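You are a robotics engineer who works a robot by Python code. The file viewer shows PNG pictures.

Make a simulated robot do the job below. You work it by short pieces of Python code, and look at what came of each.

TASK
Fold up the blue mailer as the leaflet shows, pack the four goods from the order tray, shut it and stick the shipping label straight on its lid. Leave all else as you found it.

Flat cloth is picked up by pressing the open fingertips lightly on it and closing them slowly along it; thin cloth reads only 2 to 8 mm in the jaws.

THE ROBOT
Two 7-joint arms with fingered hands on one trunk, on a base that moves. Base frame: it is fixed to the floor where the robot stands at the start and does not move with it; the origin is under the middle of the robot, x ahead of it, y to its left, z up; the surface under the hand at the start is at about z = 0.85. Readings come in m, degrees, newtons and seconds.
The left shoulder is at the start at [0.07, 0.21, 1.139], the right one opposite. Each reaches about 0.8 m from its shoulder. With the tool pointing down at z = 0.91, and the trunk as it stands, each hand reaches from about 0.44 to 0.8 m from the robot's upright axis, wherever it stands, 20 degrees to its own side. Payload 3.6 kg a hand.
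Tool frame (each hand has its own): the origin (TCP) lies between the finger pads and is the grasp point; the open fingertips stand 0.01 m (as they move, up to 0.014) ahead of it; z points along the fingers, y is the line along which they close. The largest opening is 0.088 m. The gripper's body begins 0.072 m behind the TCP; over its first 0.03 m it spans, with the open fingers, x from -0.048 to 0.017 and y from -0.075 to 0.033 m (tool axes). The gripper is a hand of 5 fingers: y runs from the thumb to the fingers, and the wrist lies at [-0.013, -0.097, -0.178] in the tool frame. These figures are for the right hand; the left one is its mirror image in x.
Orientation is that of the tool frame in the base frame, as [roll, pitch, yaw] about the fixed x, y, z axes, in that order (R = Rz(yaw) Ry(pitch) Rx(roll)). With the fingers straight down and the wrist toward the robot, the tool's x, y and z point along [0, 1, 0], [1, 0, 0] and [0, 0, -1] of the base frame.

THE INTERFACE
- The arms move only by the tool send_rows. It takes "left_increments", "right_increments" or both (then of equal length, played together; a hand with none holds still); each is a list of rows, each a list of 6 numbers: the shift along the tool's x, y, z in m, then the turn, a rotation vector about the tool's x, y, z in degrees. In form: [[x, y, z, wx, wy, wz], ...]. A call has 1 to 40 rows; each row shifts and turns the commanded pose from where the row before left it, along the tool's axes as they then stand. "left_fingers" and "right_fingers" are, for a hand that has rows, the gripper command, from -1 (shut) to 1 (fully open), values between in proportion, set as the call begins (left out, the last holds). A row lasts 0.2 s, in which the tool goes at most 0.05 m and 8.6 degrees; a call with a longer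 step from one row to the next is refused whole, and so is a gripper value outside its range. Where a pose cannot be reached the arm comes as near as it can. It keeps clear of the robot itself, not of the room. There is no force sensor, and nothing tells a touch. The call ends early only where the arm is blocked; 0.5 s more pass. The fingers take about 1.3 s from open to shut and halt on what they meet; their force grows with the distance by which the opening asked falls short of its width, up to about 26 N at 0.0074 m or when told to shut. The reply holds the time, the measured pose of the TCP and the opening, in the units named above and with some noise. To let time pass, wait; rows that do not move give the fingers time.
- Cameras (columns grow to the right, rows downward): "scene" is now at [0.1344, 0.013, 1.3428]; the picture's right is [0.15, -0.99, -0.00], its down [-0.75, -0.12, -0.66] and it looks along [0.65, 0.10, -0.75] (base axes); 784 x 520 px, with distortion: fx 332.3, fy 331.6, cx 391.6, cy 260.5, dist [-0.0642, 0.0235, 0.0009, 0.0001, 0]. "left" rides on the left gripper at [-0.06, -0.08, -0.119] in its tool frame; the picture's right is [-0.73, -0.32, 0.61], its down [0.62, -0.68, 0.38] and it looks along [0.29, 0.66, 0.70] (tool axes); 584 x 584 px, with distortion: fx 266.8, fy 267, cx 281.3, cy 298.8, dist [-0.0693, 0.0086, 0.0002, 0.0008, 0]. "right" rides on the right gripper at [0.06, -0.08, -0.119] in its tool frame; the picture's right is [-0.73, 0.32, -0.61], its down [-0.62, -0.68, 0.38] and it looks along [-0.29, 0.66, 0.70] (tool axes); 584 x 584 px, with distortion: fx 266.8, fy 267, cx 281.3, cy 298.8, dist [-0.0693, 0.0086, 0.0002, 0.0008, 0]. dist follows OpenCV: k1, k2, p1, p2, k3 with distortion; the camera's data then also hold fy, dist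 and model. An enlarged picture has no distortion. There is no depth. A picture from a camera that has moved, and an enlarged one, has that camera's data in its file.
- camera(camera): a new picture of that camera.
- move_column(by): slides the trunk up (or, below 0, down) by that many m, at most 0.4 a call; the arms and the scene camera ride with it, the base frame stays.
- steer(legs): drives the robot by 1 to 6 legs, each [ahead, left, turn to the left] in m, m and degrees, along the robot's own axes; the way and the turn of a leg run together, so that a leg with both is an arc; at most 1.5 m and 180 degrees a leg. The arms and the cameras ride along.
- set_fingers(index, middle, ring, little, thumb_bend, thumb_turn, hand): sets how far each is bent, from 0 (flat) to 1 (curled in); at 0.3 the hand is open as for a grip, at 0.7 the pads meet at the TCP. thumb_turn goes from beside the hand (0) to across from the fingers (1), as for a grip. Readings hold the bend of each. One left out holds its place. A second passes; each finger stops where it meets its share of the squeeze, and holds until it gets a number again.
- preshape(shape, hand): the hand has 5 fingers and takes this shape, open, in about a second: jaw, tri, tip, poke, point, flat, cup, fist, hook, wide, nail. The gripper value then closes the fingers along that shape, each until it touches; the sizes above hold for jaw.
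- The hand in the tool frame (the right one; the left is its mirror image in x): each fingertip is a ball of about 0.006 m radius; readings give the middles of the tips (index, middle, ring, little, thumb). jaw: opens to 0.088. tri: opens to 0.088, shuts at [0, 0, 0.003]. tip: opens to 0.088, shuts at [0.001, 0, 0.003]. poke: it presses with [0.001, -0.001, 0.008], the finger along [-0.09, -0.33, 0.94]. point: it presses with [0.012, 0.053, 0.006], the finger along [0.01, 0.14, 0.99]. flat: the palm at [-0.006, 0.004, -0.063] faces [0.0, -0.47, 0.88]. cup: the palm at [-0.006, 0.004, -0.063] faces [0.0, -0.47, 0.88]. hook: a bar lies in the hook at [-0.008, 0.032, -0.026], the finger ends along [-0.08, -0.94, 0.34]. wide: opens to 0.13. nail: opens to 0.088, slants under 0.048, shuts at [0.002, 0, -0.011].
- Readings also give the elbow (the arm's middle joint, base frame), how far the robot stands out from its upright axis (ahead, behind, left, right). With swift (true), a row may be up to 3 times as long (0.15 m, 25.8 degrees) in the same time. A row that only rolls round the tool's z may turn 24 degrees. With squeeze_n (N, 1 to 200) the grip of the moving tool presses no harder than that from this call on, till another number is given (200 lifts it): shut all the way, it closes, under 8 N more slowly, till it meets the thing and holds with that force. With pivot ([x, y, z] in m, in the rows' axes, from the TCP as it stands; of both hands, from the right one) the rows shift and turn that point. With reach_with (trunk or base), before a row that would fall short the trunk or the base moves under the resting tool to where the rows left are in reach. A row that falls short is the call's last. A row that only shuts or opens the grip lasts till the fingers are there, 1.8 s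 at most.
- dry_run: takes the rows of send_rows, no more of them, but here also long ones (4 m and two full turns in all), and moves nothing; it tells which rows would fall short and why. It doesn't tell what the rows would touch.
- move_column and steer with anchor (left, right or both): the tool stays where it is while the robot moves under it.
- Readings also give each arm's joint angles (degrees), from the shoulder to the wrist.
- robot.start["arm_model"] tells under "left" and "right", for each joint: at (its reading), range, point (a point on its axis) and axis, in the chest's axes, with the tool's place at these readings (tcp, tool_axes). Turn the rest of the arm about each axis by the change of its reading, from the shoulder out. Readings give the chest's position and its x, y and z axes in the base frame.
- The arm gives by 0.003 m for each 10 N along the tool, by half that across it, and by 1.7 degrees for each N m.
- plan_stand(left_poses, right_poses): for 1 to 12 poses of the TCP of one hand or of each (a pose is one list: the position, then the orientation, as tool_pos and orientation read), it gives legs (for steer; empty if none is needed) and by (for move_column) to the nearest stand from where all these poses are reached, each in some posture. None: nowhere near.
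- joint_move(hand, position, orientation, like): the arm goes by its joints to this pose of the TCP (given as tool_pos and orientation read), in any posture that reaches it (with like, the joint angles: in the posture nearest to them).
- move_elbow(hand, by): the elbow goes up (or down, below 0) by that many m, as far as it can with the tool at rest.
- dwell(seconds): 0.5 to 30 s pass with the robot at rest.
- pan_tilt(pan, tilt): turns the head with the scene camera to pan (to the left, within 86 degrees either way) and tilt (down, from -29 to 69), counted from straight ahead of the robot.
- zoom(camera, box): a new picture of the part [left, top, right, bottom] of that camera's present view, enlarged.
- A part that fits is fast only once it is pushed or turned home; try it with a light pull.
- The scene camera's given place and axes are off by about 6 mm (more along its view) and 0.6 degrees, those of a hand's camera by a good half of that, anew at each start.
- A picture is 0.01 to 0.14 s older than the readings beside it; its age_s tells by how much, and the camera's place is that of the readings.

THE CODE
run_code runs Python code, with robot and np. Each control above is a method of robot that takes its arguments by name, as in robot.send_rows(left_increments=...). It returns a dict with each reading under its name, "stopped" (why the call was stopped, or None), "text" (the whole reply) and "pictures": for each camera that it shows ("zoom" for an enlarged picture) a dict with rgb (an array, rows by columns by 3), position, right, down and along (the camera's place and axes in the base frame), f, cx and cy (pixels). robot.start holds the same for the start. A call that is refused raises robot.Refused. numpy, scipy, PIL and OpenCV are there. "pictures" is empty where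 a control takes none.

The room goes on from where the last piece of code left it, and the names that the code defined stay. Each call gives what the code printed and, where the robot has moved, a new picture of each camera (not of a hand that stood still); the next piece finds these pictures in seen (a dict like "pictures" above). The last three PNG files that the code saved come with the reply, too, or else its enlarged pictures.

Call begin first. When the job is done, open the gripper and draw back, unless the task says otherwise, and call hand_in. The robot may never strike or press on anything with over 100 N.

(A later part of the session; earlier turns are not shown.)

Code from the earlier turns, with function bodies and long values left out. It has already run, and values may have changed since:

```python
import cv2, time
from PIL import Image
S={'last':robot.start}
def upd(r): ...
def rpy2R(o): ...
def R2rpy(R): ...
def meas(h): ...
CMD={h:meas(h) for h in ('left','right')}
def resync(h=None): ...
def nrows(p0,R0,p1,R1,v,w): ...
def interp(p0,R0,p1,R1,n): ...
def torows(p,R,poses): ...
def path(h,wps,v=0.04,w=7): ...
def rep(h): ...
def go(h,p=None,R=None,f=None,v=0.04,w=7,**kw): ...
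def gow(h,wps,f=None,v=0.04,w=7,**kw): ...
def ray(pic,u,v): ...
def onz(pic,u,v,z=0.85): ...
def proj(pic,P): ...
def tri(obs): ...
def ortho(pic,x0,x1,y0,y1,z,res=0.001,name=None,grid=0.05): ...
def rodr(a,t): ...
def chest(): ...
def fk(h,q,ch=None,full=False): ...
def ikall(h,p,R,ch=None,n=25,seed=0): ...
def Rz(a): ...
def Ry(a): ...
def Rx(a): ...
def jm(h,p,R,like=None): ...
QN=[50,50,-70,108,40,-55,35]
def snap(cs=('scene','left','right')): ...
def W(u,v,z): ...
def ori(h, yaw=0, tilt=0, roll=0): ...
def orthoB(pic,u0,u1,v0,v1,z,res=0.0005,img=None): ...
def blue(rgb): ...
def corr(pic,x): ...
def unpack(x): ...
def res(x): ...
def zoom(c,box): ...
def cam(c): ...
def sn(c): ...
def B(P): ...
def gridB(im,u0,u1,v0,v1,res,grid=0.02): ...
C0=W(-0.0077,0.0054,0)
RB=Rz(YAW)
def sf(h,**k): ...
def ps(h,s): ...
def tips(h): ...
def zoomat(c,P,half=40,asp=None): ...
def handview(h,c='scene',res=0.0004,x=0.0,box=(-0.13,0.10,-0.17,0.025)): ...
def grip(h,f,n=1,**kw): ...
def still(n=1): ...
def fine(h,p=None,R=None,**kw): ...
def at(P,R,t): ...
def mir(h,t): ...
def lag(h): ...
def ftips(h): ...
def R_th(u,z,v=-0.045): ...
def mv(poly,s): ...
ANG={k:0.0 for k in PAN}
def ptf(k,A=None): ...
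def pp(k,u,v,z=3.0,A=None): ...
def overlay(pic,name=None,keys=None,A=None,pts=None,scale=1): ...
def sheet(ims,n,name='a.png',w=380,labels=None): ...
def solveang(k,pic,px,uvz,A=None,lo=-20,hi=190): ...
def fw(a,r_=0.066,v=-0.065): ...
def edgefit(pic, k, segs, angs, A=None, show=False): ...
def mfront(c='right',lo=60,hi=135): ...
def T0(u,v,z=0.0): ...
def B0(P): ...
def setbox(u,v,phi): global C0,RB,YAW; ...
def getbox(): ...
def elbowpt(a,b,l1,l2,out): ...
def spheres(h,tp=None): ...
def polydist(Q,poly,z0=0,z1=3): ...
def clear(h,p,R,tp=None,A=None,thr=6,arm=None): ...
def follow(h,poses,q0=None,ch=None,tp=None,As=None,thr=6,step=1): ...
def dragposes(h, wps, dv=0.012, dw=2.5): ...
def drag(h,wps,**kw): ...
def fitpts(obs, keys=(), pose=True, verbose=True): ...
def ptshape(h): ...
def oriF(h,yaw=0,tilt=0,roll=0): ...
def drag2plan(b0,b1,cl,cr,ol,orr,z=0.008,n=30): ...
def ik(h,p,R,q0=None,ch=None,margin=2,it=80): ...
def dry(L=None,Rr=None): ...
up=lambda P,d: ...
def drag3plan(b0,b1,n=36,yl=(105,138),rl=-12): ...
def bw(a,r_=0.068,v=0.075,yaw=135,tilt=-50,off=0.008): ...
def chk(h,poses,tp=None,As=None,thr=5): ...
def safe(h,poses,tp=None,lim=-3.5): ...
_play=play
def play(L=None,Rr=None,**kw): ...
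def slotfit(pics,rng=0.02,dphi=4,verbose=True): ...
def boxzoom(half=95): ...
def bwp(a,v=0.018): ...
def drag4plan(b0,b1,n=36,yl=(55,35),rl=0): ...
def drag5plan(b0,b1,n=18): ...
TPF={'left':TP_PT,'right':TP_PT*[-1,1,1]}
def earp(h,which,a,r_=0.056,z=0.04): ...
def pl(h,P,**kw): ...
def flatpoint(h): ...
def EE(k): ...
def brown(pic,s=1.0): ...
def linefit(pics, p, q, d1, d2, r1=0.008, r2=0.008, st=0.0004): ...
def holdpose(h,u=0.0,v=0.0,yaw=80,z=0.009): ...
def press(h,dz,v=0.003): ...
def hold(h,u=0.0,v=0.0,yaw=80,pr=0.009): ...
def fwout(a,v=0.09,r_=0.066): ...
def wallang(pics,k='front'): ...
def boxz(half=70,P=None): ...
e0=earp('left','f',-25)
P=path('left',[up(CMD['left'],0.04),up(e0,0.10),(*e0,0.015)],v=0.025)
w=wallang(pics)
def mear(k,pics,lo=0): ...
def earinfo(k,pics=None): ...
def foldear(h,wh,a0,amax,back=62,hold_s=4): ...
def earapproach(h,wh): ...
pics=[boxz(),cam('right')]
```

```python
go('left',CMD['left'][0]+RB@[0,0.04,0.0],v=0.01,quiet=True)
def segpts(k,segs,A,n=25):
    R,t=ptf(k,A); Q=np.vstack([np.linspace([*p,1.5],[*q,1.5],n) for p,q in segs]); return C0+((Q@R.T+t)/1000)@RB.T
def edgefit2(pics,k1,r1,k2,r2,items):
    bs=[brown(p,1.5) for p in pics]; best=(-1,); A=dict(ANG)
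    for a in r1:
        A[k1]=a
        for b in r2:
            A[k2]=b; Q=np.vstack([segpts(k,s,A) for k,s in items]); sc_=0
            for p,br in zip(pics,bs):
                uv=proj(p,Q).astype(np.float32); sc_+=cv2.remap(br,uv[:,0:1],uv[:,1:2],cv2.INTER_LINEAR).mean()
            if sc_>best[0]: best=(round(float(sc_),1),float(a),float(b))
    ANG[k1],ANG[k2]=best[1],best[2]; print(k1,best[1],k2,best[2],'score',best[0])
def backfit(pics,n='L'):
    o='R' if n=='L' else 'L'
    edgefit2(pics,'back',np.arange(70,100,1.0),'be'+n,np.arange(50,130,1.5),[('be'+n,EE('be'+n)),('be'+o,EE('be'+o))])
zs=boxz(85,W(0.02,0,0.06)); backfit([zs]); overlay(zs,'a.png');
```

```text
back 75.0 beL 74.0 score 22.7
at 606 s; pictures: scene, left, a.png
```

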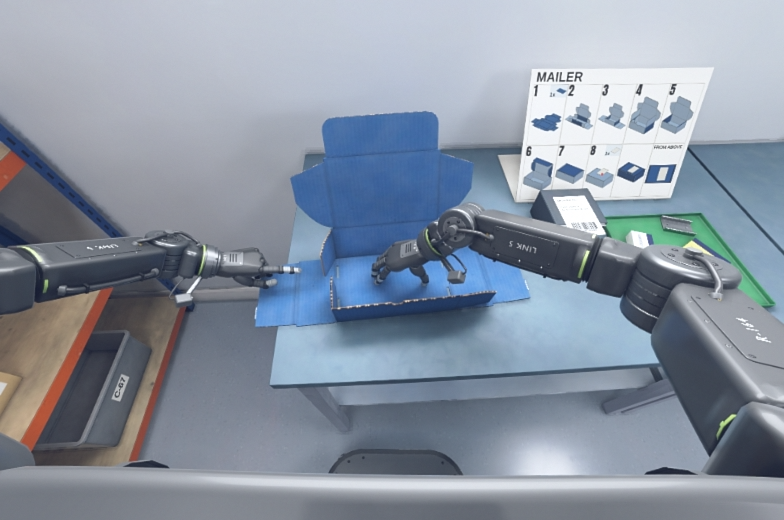

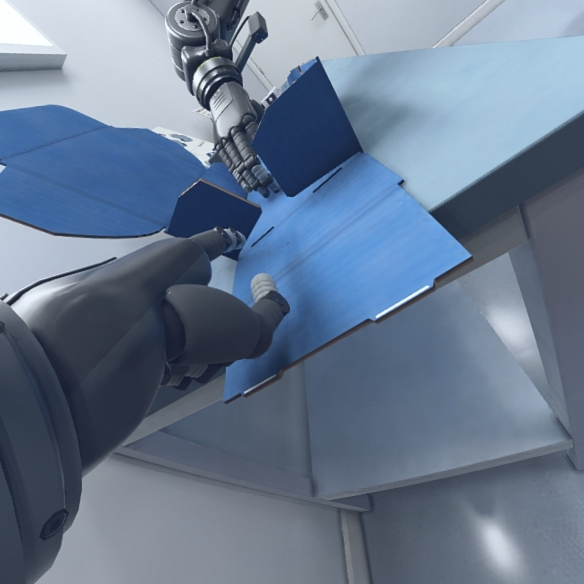

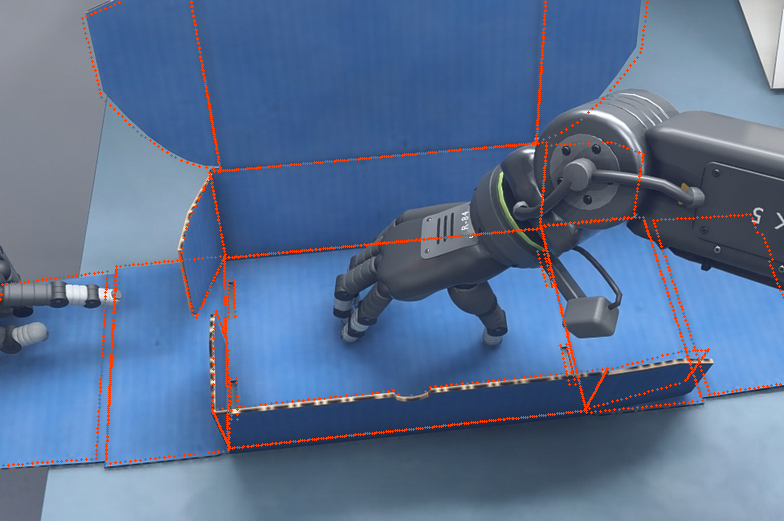

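```python
def earp2(h,wh,a,wall,r_=52,hh=26):
    s=1 if h=='left' else -1; f=-1 if wh=='f' else 1; k=wh+'e'+('L' if s>0 else 'R')
    A=dict(ANG); A[k]=a; A['front' if wh=='f' else 'back']=wall
    yaw=np.interp(a,[0,60,120],[58,66,78]) if wh=='f' else np.interp(a,[0,60,120],[85,80,76]); R=ori(h,yaw,-10 if wh=='f' else -11)
    return (at(pp(k,f*(76.5+hh),s*(118+r_),-5.5,A),R,TPF[h][0]),R)
angs=np.linspace(60,121,15); P=[earp2('left','b',a,76) for a in angs]
print(chk('left',P,As=[dict(ANG,beL=a) for a in angs],thr=6))
pl('left',path('left',[P[0]],0.01)+P[1:],quiet=True); still(6); i1=boxz(85,W(0.02,0,0.06)); backfit([i1])
pl('left',P[::-1][1:],quiet=True); still(3); i2=boxz(85,W(0.02,0,0.06)); backfit([i2]); sheet([i1,i2],2,w=560)
```

```text
{'index-beL': (-1.1, 0)}
back 70.0 beL 122.0 score 18.3
back 79.0 beL 93.5 score 22.7
at 623 s; pictures: scene, left, a.png
```

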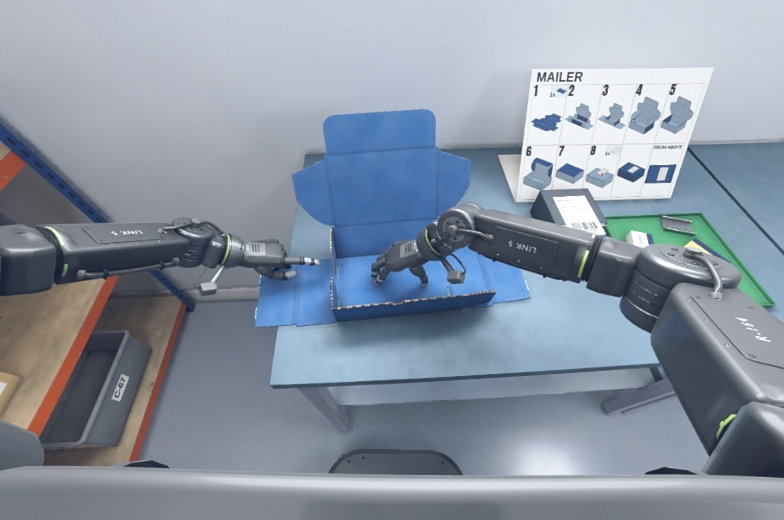

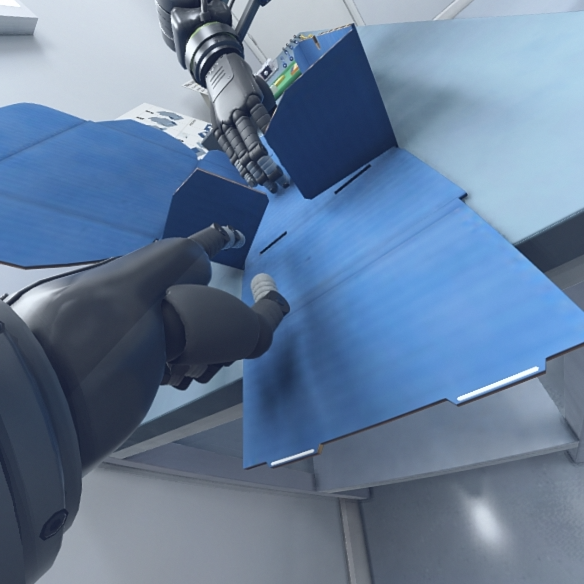

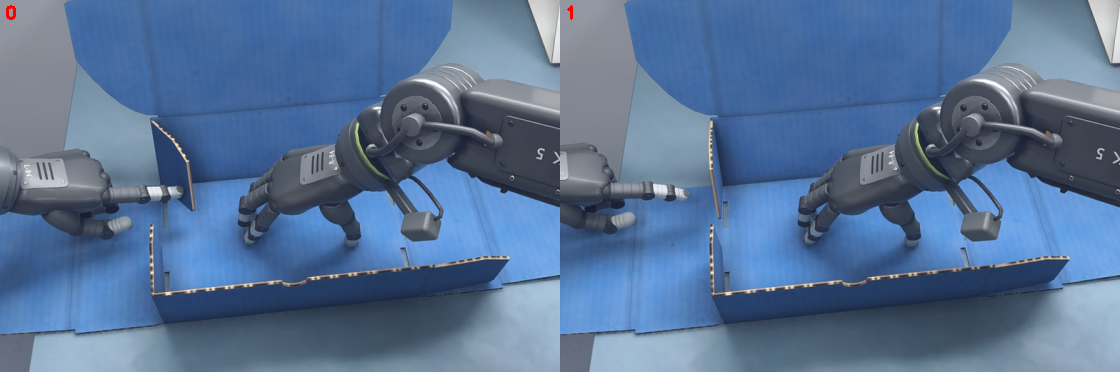

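```python
def unhold(h,dz=0.13):
    P=path(h,[(*up(CMD[h],0.022),0.005),(*up(CMD[h],dz),0.025)]); _play(**{'L' if h=='left' else 'Rr':P},quiet=True)
gow('left',[(CMD['left'][0]+RB@[0,0.07,0.01],None,0.015),(T0(-0.14,0.30,0.2),oriF('left',55,-5))],quiet=True)
unhold('right'); go('right',T0(-0.18,-0.16,0.24),oriF('right',60,-5),quiet=True)
pics=[boxz(85,W(0.02,0,0.06)),cam('right'),cam('left')]; slotfit(pics,0.008,2); ANG['front']=wallang(pics[:1])[0][0]; backfit(pics); print(mear('feL',pics),mear('feR',pics),ANG['front'])
print(B0([*S['last']['robot x, y, heading'][:2],0]))
r=upd(robot.steer(legs=[[0.015,-0.13,0],[0,0,11]])); resync(); print(r['stopped'],r['robot x, y, heading'],B0(tips('left')[0]),B0(tips('right')[0]))
ps('left','jaw'); flatpoint('right')
```

```text
slotfit score 283 shift mm -0.5 0.5 dphi 0.00 [-0.0804, 0.026, 6.25]
back 70.0 beL 93.5 score 27.5
[(92.5, 24.9), (139.5, 0.1), (87.0, 1.8)] [(5.0, 47.0), (8.0, 23.4), (10.0, 3.8)] 82.5
[-0.5644  0.0185 -0.85  ]
None [-0.0027, 0.0377, 15.6] [-0.1393  0.1835  0.2282] [-0.127  -0.1662  0.2412]
[[ 0.01    0.0808 -0.0213]
 [ 0.015   0.0263 -0.0233]]
at 640 s; pictures: scene, right, left, 615_zoom.png
```

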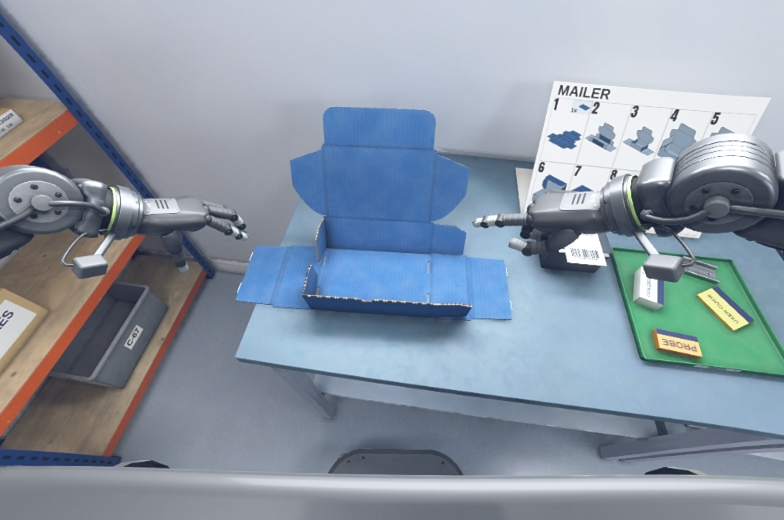

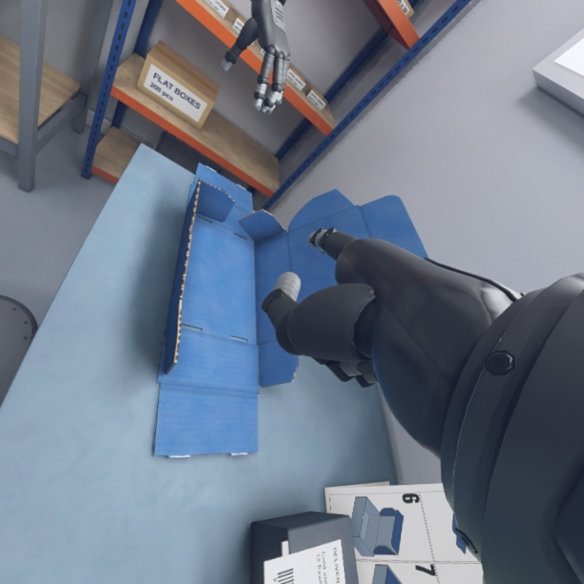

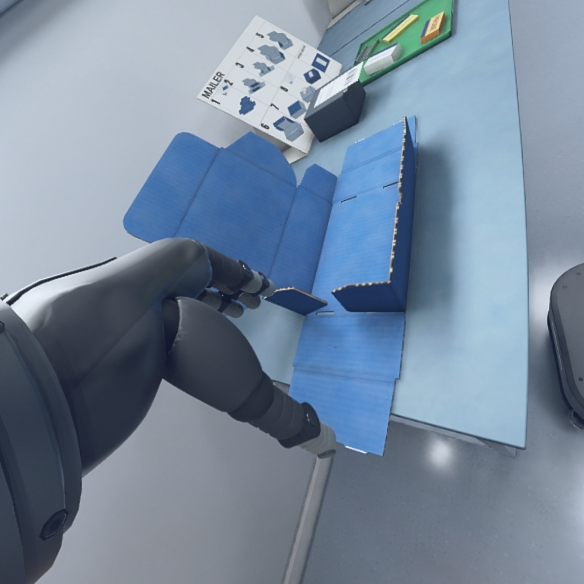

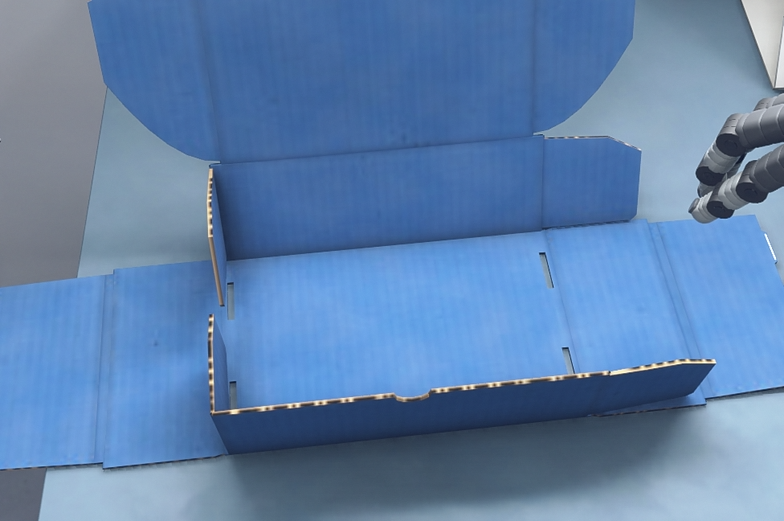

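```python
pics=[boxz(85,W(0.02,0,0.06)),cam('right'),cam('left')]; slotfit(pics,0.008,2)
edgefit2(pics,'back',np.arange(55,90,1.0),'beL',np.arange(80,110,1.5),[('beL',EE('beL')),('beR',EE('beR'))])
za=zoomat('left',pp('tuck',340,0),110); still(40); zb=zoomat('left',pp('tuck',340,0),110)
print('diff',np.abs(za['rgb'].astype(float)-zb['rgb']).mean())
sheet([overlay(za),overlay(zb),overlay(cam('scene'))],3,w=480)
```

```text
slotfit score 282 shift mm 0.0 -1.0 dphi 0.00 [-0.0803, 0.025, 6.25]
back 70.0 beL 92.0 score 26.8
diff 3.955538093450929
at 660 s; pictures: scene, a.png
```

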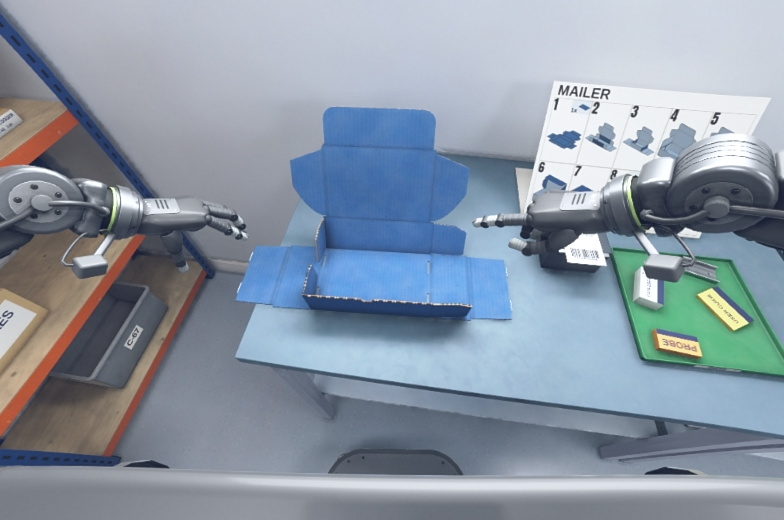

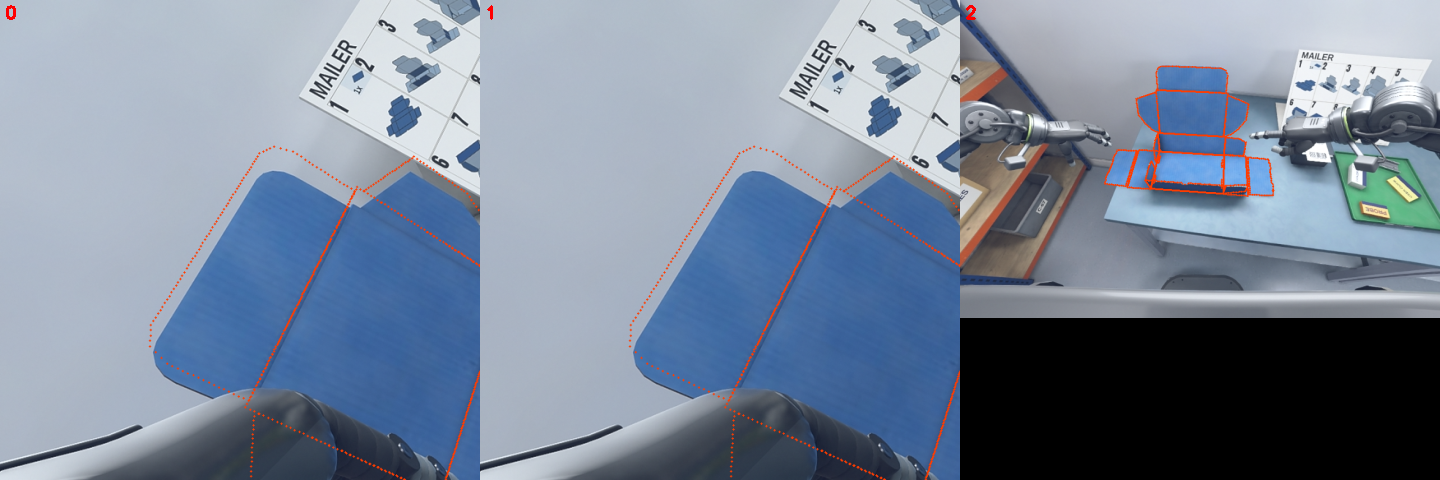

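```python
ANG['back']=69; ANG['lid']=-4; ANG['feR']=6
print(clear('left',*holdpose('left',-0.005,0.005,75),A=dict(ANG,feR=125,beR=125,back=92,lid=0),thr=12),ik('left',*holdpose('left',-0.005,0.005,75)))
hold('left',-0.005,0.005,75,0.009)
def bpush(wall,r_=10,hh=62):
    A=dict(ANG,back=wall,beR=0); R=ori('right',97,-6)
    return (at(pp('back',76.5+hh,-(118+r_),-5.5,A),R,TPF['right'][0]),R)
walls=[58,69,80,92,97]
follow('right',[bpush(w) for w in walls],q0=QN,tp=TPF['right'],As=[dict(ANG,back=max(w,69)) for w in walls],thr=8);
```

```text
{'index-base': -0.2, 'ring-base': 3.0, 'thumb-base': 0.0, 'middle-base': 0.2, 'index-TABLE': 2.8, 'ring-TABLE': 6.0, 'thumb-TABLE': 3.0, 'middle-TABLE': 3.2} (array([  76.768 ,   33.3256, -113.25  ,   88.1185,  -74.716 ,   25.5756,  140.6219]), 1.1712525074672976e-05)
hold path {}
left pos [0.4512 0.2215 0.8724] err mm [-0.5  0.3 -1.1] rot err [0.  0.1 0.1] open 0.0826 t 666.0
lag [ 0.5295 -0.4267  7.0004] [ 7.5  8.9 11.  27.7  6.8] [0.3, 0.31, 0.3, 0.31, 0.3, 0.97]
0 err 8.3 [  67    9  -68    7  113  -79 -109] {'index-beR': 7.0, 'thumb-beR': 5.2}
1 err 0.1 [  65   16  -72   21  116  -76 -102] {'index-back': 5.4, 'index-beR': -3.5, 'thumb-beR': -3.1, 'index-lfR': 4.0}
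2 err 0.0 [ 64  23 -76  36 118 -72 -95] {'index-back': 5.4, 'index-beR': -1.3, 'thumb-beR': -3.0, 'index-lfR': 4.0}
3 err 0.0 [ 63  28 -77  46 118 -69 -91] {'index-back': 5.4, 'index-beR': -0.5, 'thumb-beR': -2.7, 'index-lfR': 6.9}
4 err 0.0 [ 63  30 -77  49 118 -68 -90] {'index-back': 5.4, 'index-beR': -0.5, 'thumb-beR': -2.8}
at 668 s; pictures: scene, left
```

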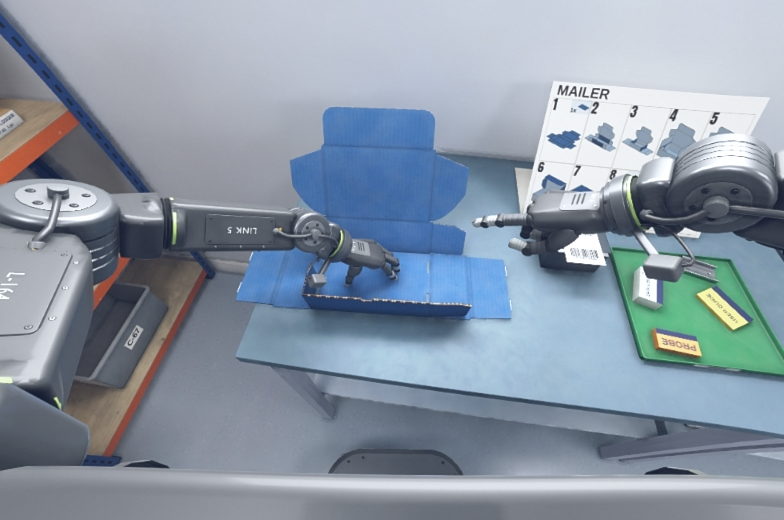

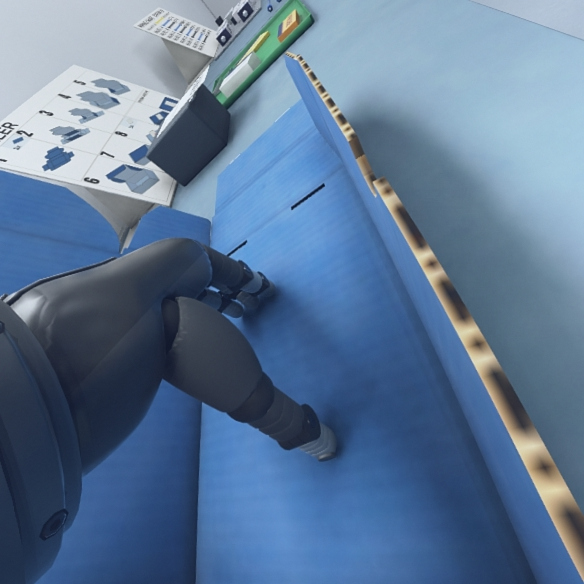

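```python
press('left',0.002)
def earp2(h,wh,a,wall,r_=52,hh=26,tilt=None):
    s=1 if h=='left' else -1; f=-1 if wh=='f' else 1; k=wh+'e'+('L' if s>0 else 'R')
    A=dict(ANG); A[k]=a; A['front' if wh=='f' else 'back']=wall
    yaw=np.interp(a,[0,60,120],[58,66,78]) if wh=='f' else np.interp(a,[0,60,120],[85,80,76]); R=ori(h,yaw,tilt if tilt is not None else -10)
    return (at(pp(k,f*(76.5+hh),s*(118+r_),-5.5,A),R,TPF[h][0]),R)
e0=earp2('right','b',-20,68,50,50); eo=(e0[0]+RB@[0,-0.05,0.01],e0[1])
P=path('right',[(eo[0]+RB@[-0.06,0,0.09],eo[1]),(*up(eo,0.03),0.02),(*e0,0.012)],v=0.025); w=chk('right',P,thr=8); print(w)
seq=[(-20+i*5,68+i*2.2) for i in range(11)]+[(a,90) for a in range(35,66,5)]
P2=[earp2('right','b',a,wl,50,50) for a,wl in seq]; print(chk('right',P2,As=[dict(ANG,beR=max(a,0),back=max(wl,69)) for a,wl in seq],thr=6))
t=dry(Rr=P[::2]+P2[::2])
if not w and 'every row' in t:
    pl('right',P,quiet=True); fine('right'); pl('right',P2); still(4)
    def bfit(pics): edgefit2(pics,'back',np.arange(64,100,1.0),'beR',np.arange(0,130,2.0),[('beL',EE('beL')),('beR',EE('beR'))])
    i1=boxz(85,W(0.02,0,0.06)); bfit([i1,cam('right')])
    go('right',CMD['right'][0]+RB@[0.02,-0.05,0],v=0.006,quiet=True); still(3)
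    i2=boxz(85,W(0.02,0,0.06)); bfit([i2,cam('right')]); sheet([i1,overlay(i2)],2,w=560)
```

```text
lag [ 0.8055 -0.0749  9.5004] [ 8.3  9.2 11.8 28.5  6.9] [0.3, 0.3, 0.3, 0.31, 0.26, 0.97]
{}
{'index-beR': (-4.6, 4)}
every row is in reach
right fingertips at the last pose, as now bent (base frame): [[0.524, 0.078, 0.901], [0.544, -0.012, 0.913], [0.557, -0.014, 0.916], [0.567, -0.016, 0.92], [0.52, 0.023, 0.894]]
right pos [0.624  0.0072 0.8552] err mm [-0.6 -0.7  0.4] rot err [-0.1  0.2 -0.2] open 0.04 t 677.0
right pos [0.5325 0.0021 0.8688] err mm [-0.1 -2.8  1. ] rot err [-0.   0.2  0.1] open 0.0447 t 681.5
back 75.0 beR 62.0 score 28.2
back 76.0 beR 46.0 score 24.5
at 691 s; pictures: scene, right, left, a.png
```

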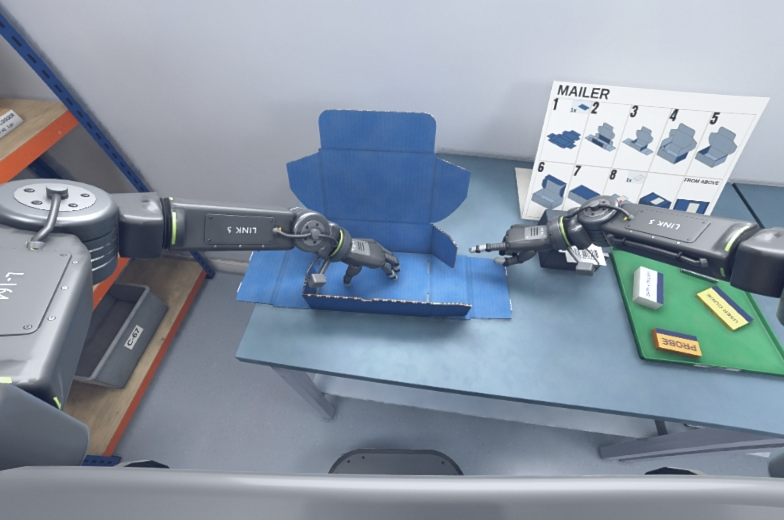

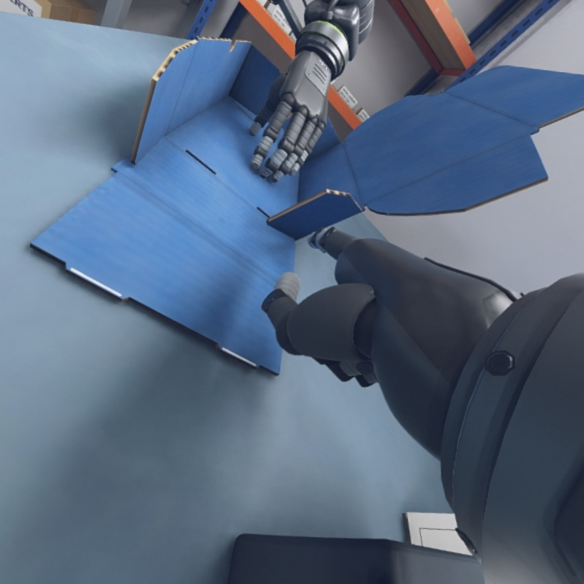

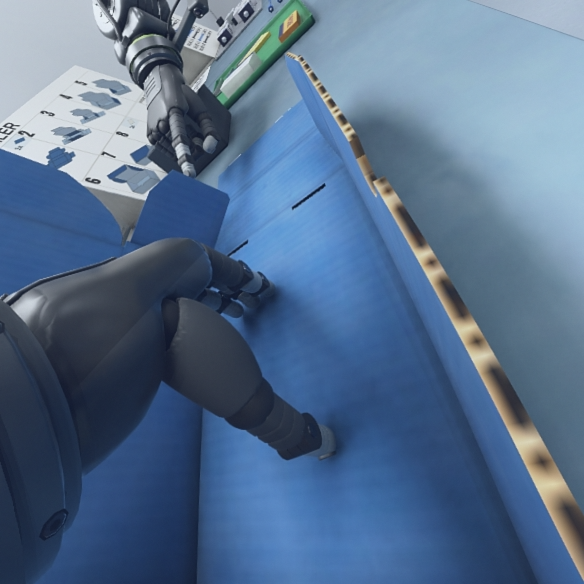

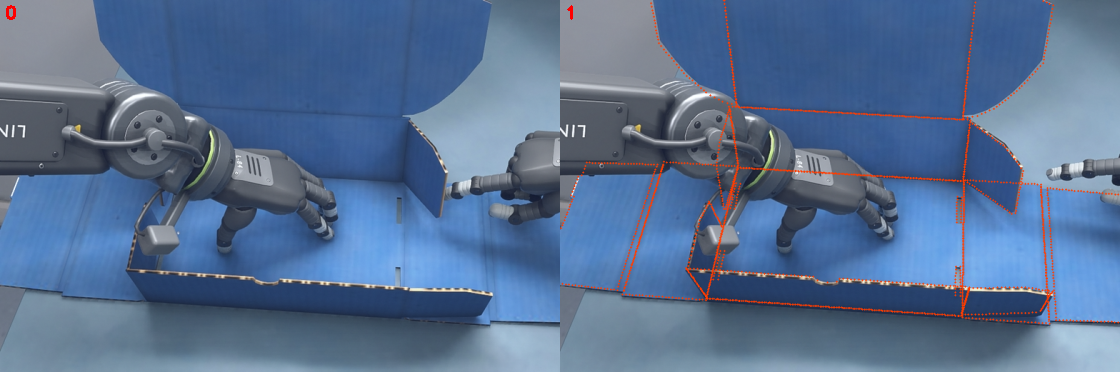

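```python
def bpush(wall,r_=-6,hh=64):
    A=dict(ANG,back=wall); R=ori('right',90,-12)
    return (at(pp('back',76.5+hh,-(118+r_),-6,A),R,TPF['right'][0]),R)
b0_=bpush(66); P=path('right',[(b0_[0]+RB@[0,-0.06,0],b0_[1]),(*b0_,0.012)],v=0.02); w=chk('right',P,thr=4); print(w)
walls=np.arange(68,97,2.); P2=[bpush(w_) for w_ in walls]; print(chk('right',P2,As=[dict(ANG,back=max(w_,76)) for w_ in walls],thr=6))
t=dry(Rr=P+P2)
def bfit(pics,lo=30,hi=70): edgefit2(pics,'back',np.arange(64,100,0.5),'beR',np.arange(lo,hi,2.0),[('beL',EE('beL')),('beR',EE('beR'))])
if not w and 'every row' in t:
    pl('right',P,quiet=True); fine('right'); pl('right',P2); still(6)
    i1=boxz(85,W(0.02,0,0.06)); bfit([i1,cam('right')]); print(S['last']['right_fingertips'][0])
    pl('right',P2[::-1],quiet=True); still(3)
    i2=boxz(85,W(0.02,0,0.06)); bfit([i2,cam('right')]); sheet([i1,overlay(i2)],2,w=560)
```

```text
{}
{'index-lfR': (-2.2, 4), 'index-back': (-0.8, 4), 'index-beR': (-1.0, 4)}
every row is in reach
right fingertips at the last pose, as now bent (base frame): [[0.557, 0.122, 0.918], [0.592, 0.037, 0.926], [0.606, 0.037, 0.93], [0.616, 0.037, 0.933], [0.563, 0.068, 0.908]]
right pos [0.613  0.0576 0.8703] err mm [-0.1 -1.   0.2] rot err [-0.  0. -0.] open 0.0401 t 697.7
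right pos [0.582  0.0514 0.8802] err mm [ 0.3 -0.8  0.5] rot err [-0.   0.1 -0.2] open 0.0446 t 701.5
back 96.5 beR 46.0 score 24.8
[0.0093, 0.0841, -0.0246]
back 75.0 beR 48.0 score 29.6
at 712 s; pictures: scene, right, a.png
```

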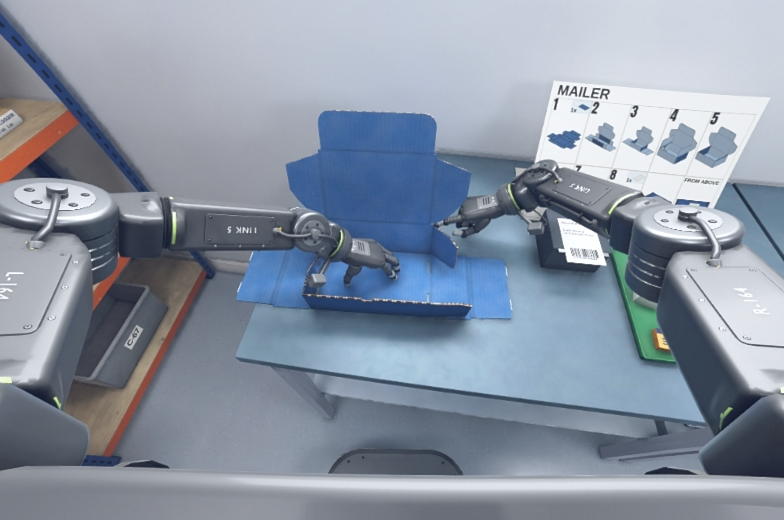

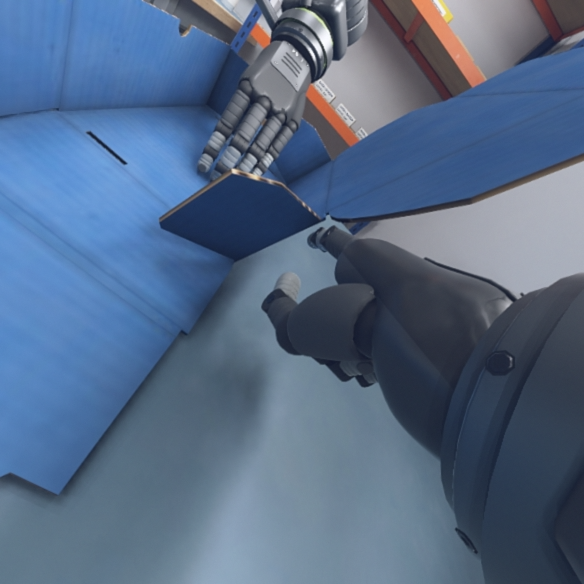

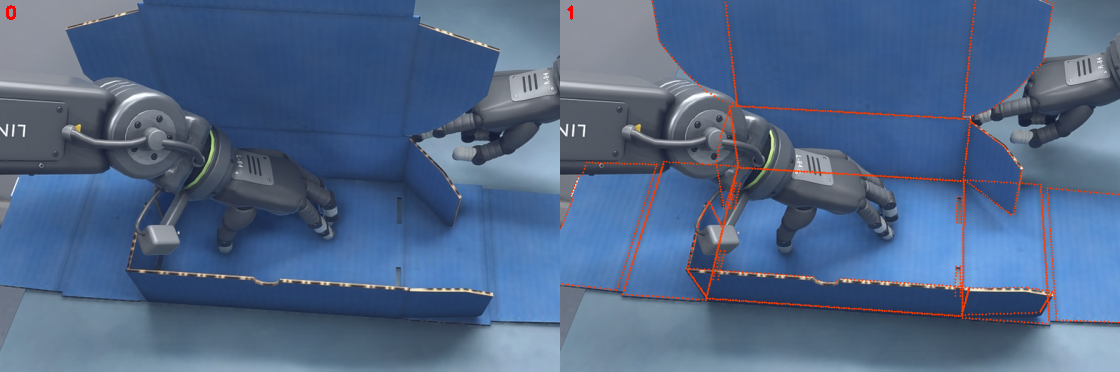

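```python
pl('right',P2,quiet=True); still(60); still(60)
i1=boxz(85,W(0.02,0,0.06)); bfit([i1,cam('right')]); zr=zoomat('right',pp('beR',80,-185),60)
pl('right',P2[::-1][:12],quiet=True); still(3)
i2=boxz(85,W(0.02,0,0.06)); bfit([i2,cam('right')]); sheet([i1,zr,overlay(i2)],3,w=480)
```

```text
back 94.5 beR 48.0 score 25.4
back 76.5 beR 48.0 score 28.1
at 786 s; pictures: scene, right, a.png
```

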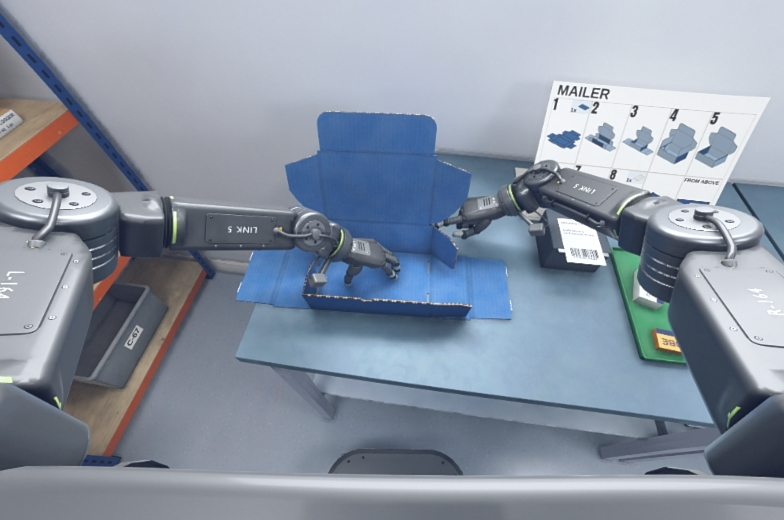

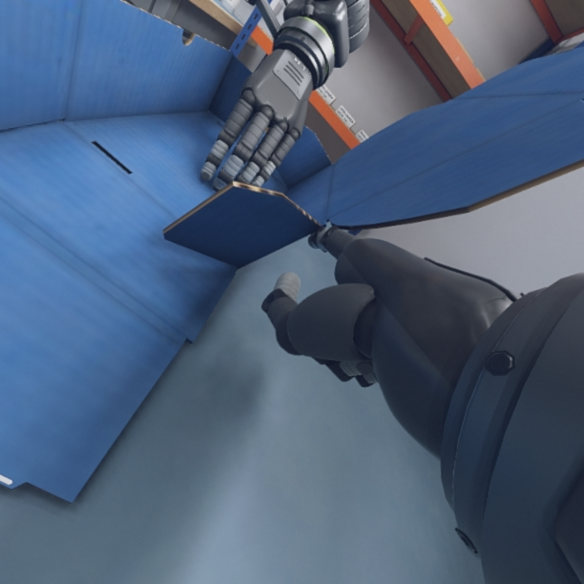

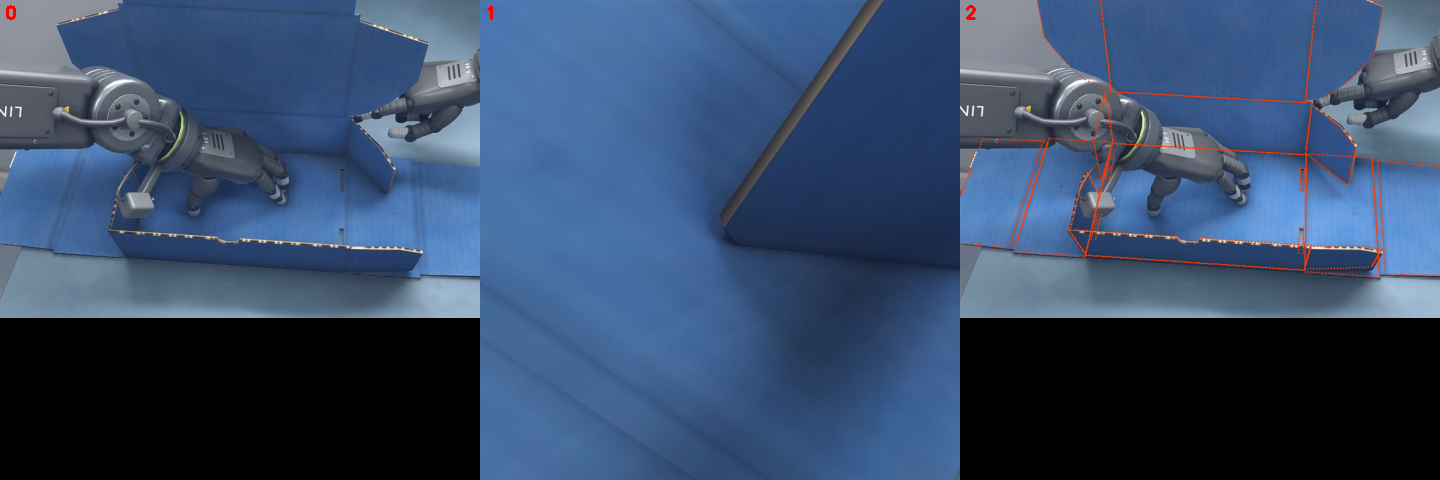

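```python
def earopen(h,wh,a,wall,r_=48,hh=34,yaw=None):
    s=1 if h=='left' else -1; f=-1 if wh=='f' else 1; k=wh+'e'+('L' if s>0 else 'R')
    A=dict(ANG); A[k]=a; A['front' if wh=='f' else 'back']=wall
    R=ori(h,yaw if yaw is not None else (68 if wh=='b' else 98),-3)
    return (at(pp(k,f*(76.5+hh),s*(118+r_),8.5,A),R,TPF[h][0]),R)
c=CMD['right']; e0=earopen('right','b',72,76)
P=path('right',[(c[0]+RB@[0.01,-0.10,0.0],None),(e0[0]+RB@[-0.01,-0.075,0.0],e0[1]),(*e0,0.012)],v=0.022); w=chk('right',P,thr=4); print(w)
angs=np.arange(68,-7,-4.); P2=[earopen('right','b',a,76) for a in angs]; print(chk('right',P2,As=[dict(ANG,beR=min(a,48)) for a in angs],thr=5))
t=dry(Rr=P[::2]+P2[::2])
```

```text
{'index-beR': (-3.7, 14)}
{'index-beR': (-7.0, 5)}
every row is in reach
right fingertips at the last pose, as now bent (base frame): [[0.572, 0.07, 0.887], [0.573, -0.019, 0.909], [0.585, -0.024, 0.913], [0.595, -0.027, 0.917], [0.556, 0.017, 0.886]]
at 788 s; pictures: scene
```

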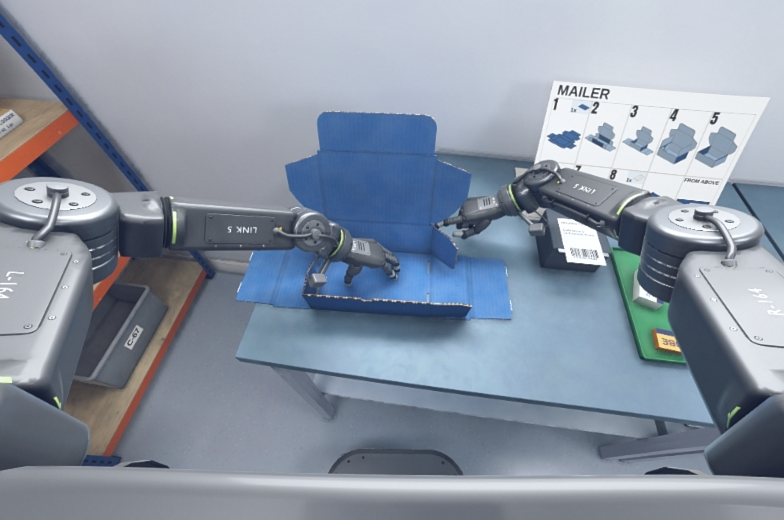

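```python
e1=earopen('right','b',-5,76); R=e1[1]; e0=(at(W(0.005,-0.150,0.04),R,TPF['right'][0]),R)
P=path('right',[(c[0]+RB@[0.01,-0.10,0.0],None),(e0[0]+RB@[-0.01,-0.075,0.0],R),(*e0,0.012)],v=0.022); w=chk('right',P,thr=4); print(w)
if not w:
    pl('right',P,quiet=True); go('right',*e1,v=0.005); still(); go('right',e1[0]+RB@[-0.04,-0.03,0.01],v=0.01,quiet=True)
    go('right',W(-0.04,-0.22,0.18),ori('right',60,0),quiet=True)
    i2=boxz(85,W(0.02,0,0.06)); bfit([i2,cam('right')],-16,40); overlay(i2,'a.png')
```

```text
{}
right pos [ 0.5655 -0.0087  0.8614] err mm [-2.4  0.4  0.7] rot err [-0.2  0.2  0.1] open 0.0416 t 799.3
back 68.0 beR 16.0 score 12.6
at 806 s; pictures: scene, right, a.png
```

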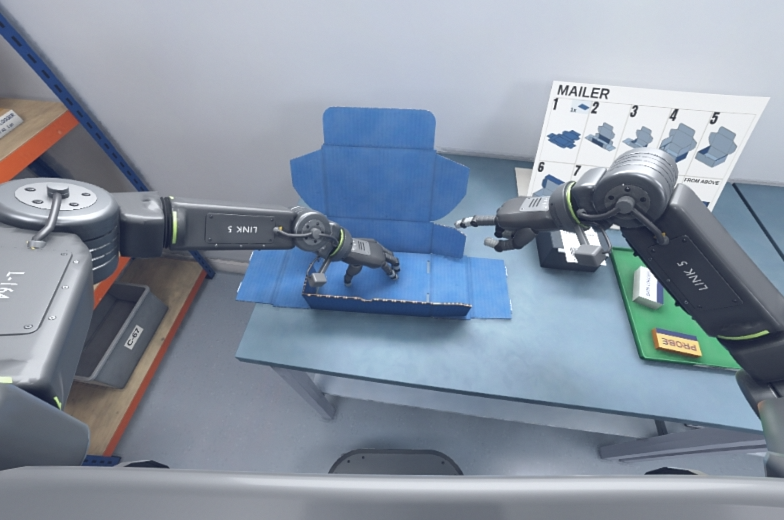

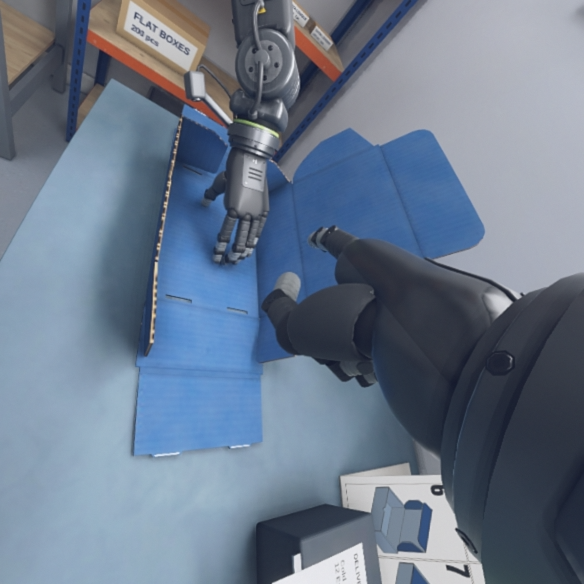

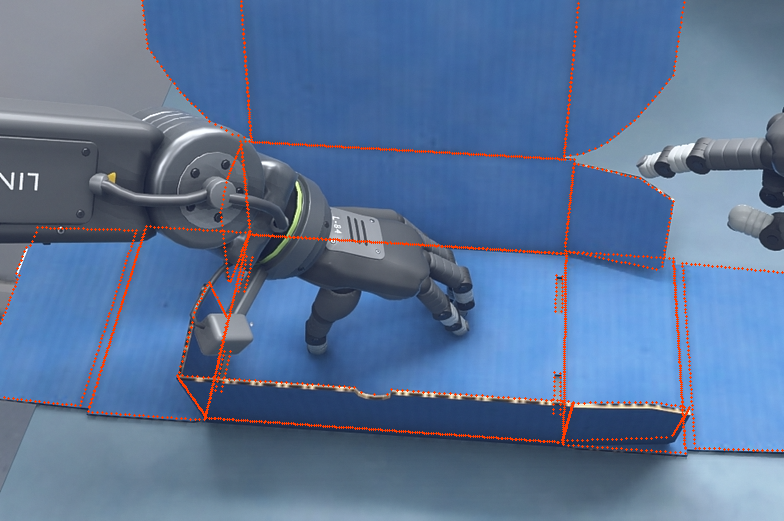

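```python
def earopen(h,wh,a,wall,r_=56,hh=17,yaw=None,tilt=4):
    s=1 if h=='left' else -1; f=-1 if wh=='f' else 1; k=wh+'e'+('L' if s>0 else 'R')
    A=dict(ANG); A[k]=a; A['front' if wh=='f' else 'back']=wall
    R=ori(h,yaw if yaw is not None else (68 if wh=='b' else 98),tilt)
    return (at(pp(k,f*(76.5+hh),s*(118+r_),8.5,A),R,TPF[h][0]),R)
e0=earopen('right','b',32,68); e1=earopen('right','b',-9,68)
P=path('right',[up(e0,0.04),(*e0,0.012)],v=0.022); w=chk('right',P,thr=2); print(w,clear('right',*e1,A=dict(ANG,beR=-9)))
if not w:
    pl('right',P,quiet=True); fine('right'); go('right',*e1,v=0.004); still(); go('right',*e0,v=0.01,quiet=True)
    go('right',W(-0.06,-0.24,0.16),ori('right',60,0),quiet=True)
    i2=boxz(85,W(0.02,0,0.06)); edgefit2([i2,cam('right')],'back',np.arange(55,90,1),'beR',np.arange(-16,30,2.0),[('beL',EE('beL')),('beR',EE('beR'))]); overlay(i2,'a.png')
```

```text
{} {'index-beR': -1.7}
right pos [ 0.5365 -0.013   0.8664] err mm [1.6 1.3 0.5] rot err [0.  0.2 0.1] open 0.04 t 812.9
right pos [ 0.5715 -0.0191  0.8524] err mm [ 0.  -0.3  0.6] rot err [0.  0.2 0.2] open 0.0399 t 815.8
back 67.0 beR 6.0 score 12.7
at 820 s; pictures: scene, right, a.png
```

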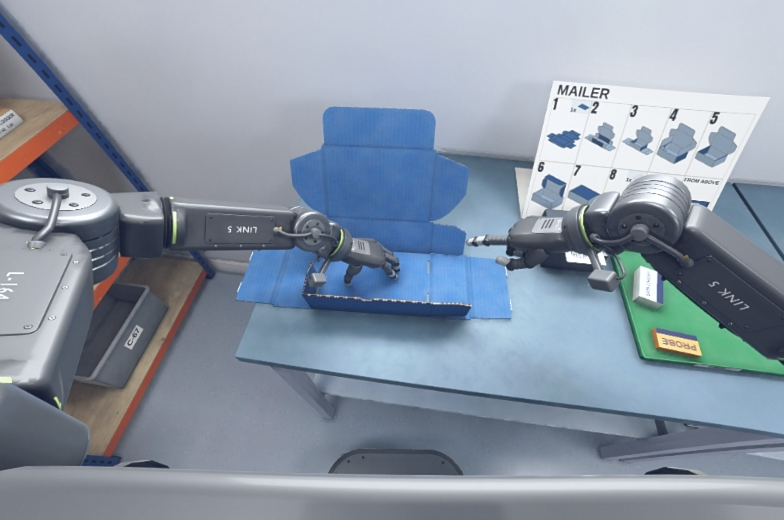

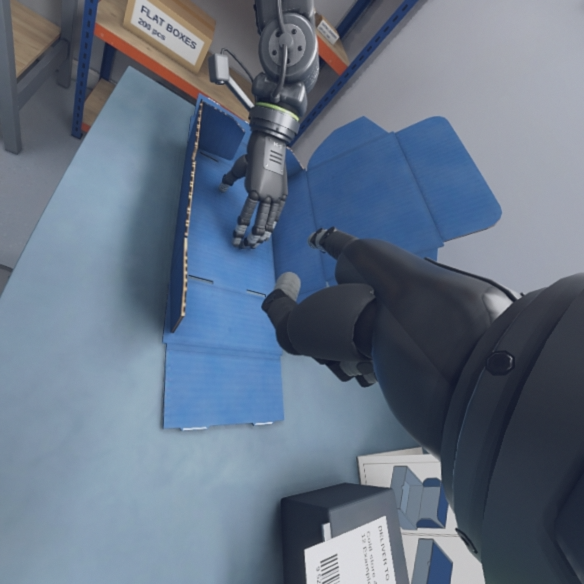

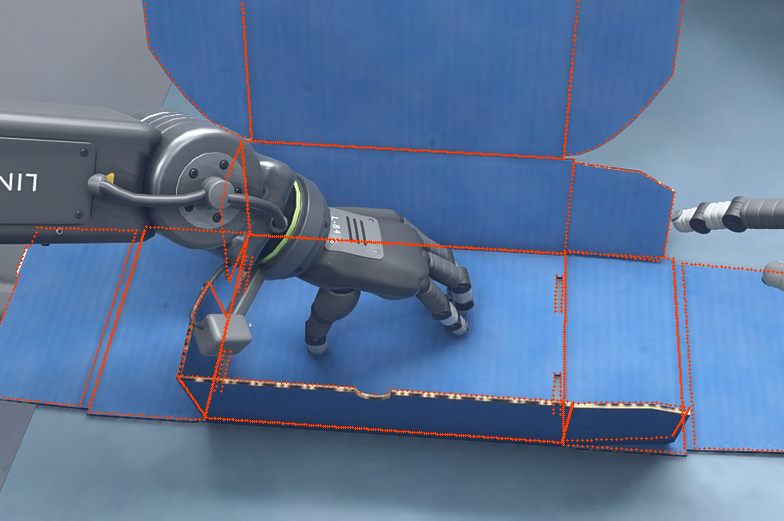

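```python
unhold('left',0.15); go('left',T0(-0.2,0.12,0.22),oriF('left',45,-5),quiet=True); go('right',T0(-0.17,-0.22,0.22),oriF('right',60,-5),quiet=True)
def goto_base(x,y,hd):
    x0,y0,h0=S['last']['robot x, y, heading']; d=Rz(-h0)@[x-x0,y-y0,0]
    r=upd(robot.steer(legs=[[float(d[0]),float(d[1]),0],[0,0,float(hd-h0)]])); resync(); print(r['stopped'],r['robot x, y, heading'],'tips',B0(tips('left')[0]),B0(tips('right')[0]))
r=upd(robot.steer(legs=[[0,0,-15]])); goto_base(-0.015,0.225,0)
ps('right','jaw'); flatpoint('left')
pics=[boxz(85,W(0.02,0,0.06)),cam('right'),cam('left')]; slotfit(pics,0.008,2); ANG['front']=wallang(pics[:1])[0][0]
edgefit2(pics,'back',np.arange(55,90,1.0),'beL',np.arange(80,110,1.5),[('beL',EE('beL')),('beR',EE('beR'))]); print(ANG)
def earopen2(wh,a,wall):
    f=-1 if wh=='f' else 1; k=wh+'eL'; A=dict(ANG); A[k]=a; A['front' if wh=='f' else 'back']=wall
    R=ori('left',np.interp(a,[0,90],[70,80] if wh=='b' else [100,90]),np.interp(a,[0,50,90],[8,22,30]))
    return (at(pp(k,f*(76.5+np.interp(a,[0,50,90],[18,30,45])),118+54,np.interp(a,[0,50,90],[8.5,12,17]),A),R,TPF['left'][0]),R)
angs=[105,92,70,50,30,10,-8]
for wh,wl in (('b',ANG['back']),('f',ANG['front'])):
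    print(wh); follow('left',[earopen2(wh,a,wl) for a in angs],q0=QN,tp=TPF['left'],As=[dict(ANG,**{wh+'eL':min(a,92)}) for a in angs],thr=5)
```

```text
None [-0.0148, 0.223, 0.1] tips [-0.1148  0.1345  0.2059] [-0.1265 -0.0789  0.2031]
[[-0.0095  0.0797 -0.0187]
 [-0.0154  0.0256 -0.0224]]
slotfit score 293 shift mm -0.5 0.0 dphi 0.50 [-0.0808, 0.025, 6.75]
back 67.0 beL 93.5 score 37.2
{'base': 0.0, 'front': 82.75, 'back': 67.0, 'lid': -4, 'tuck': 0.0, 'feL': 91.5, 'beL': 93.5, 'outL': 0.0, 'brL': 0.0, 'inL': 0.0, 'lfL': 0.0, 'feR': 6, 'beR': 6.0, 'outR': 0.0, 'brR': 0.0, 'inR': 0.0, 'lfR': 0.0}
b
0 err 0.0 [  82   40 -102   95   84  -67  -12] {}
1 err 0.0 [  86   42 -107   97   86  -64  -12] {'index-beL': 4.4}
2 err 0.0 [  82   49 -104  101   83  -61  -13] {'index-beL': 3.7}
3 err 0.0 [ 76  54 -99 102  81 -57 -15] {'index-beL': 3.0}
4 err 0.0 [ 69  58 -94 100  82 -51 -20] {'index-beL': 1.6}
5 err 0.0 [ 62  60 -89  96  85 -45 -27] {'index-beL': 0.2}
6 err 0.0 [ 58  58 -85  91  88 -42 -32] {'index-beL': -0.5}
f
0 err 0.0 [  81   44 -104  111   77  -67   -9] {}
1 err 0.0 [  84   45 -108  111   79  -64  -11] {'index-feL': 4.4}
2 err 0.0 [  79   52 -104  111   79  -61  -20] {'index-feL': 1.2}
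3 err 0.0 [  73   57 -100  111   80  -58  -28] {'index-feL': -1.4}
4 err 0.0 [ 66  62 -95 111  83 -53 -38] {'index-feL': -1.0}
5 err 0.0 [ 59  66 -91 111  88 -48 -49] {'index-feL': 0.2}
6 err 0.0 [ 54  67 -88 112  89 -46 -53] {'index-feL': -0.5}
at 839 s; pictures: scene, right, left, 727_zoom.png
```

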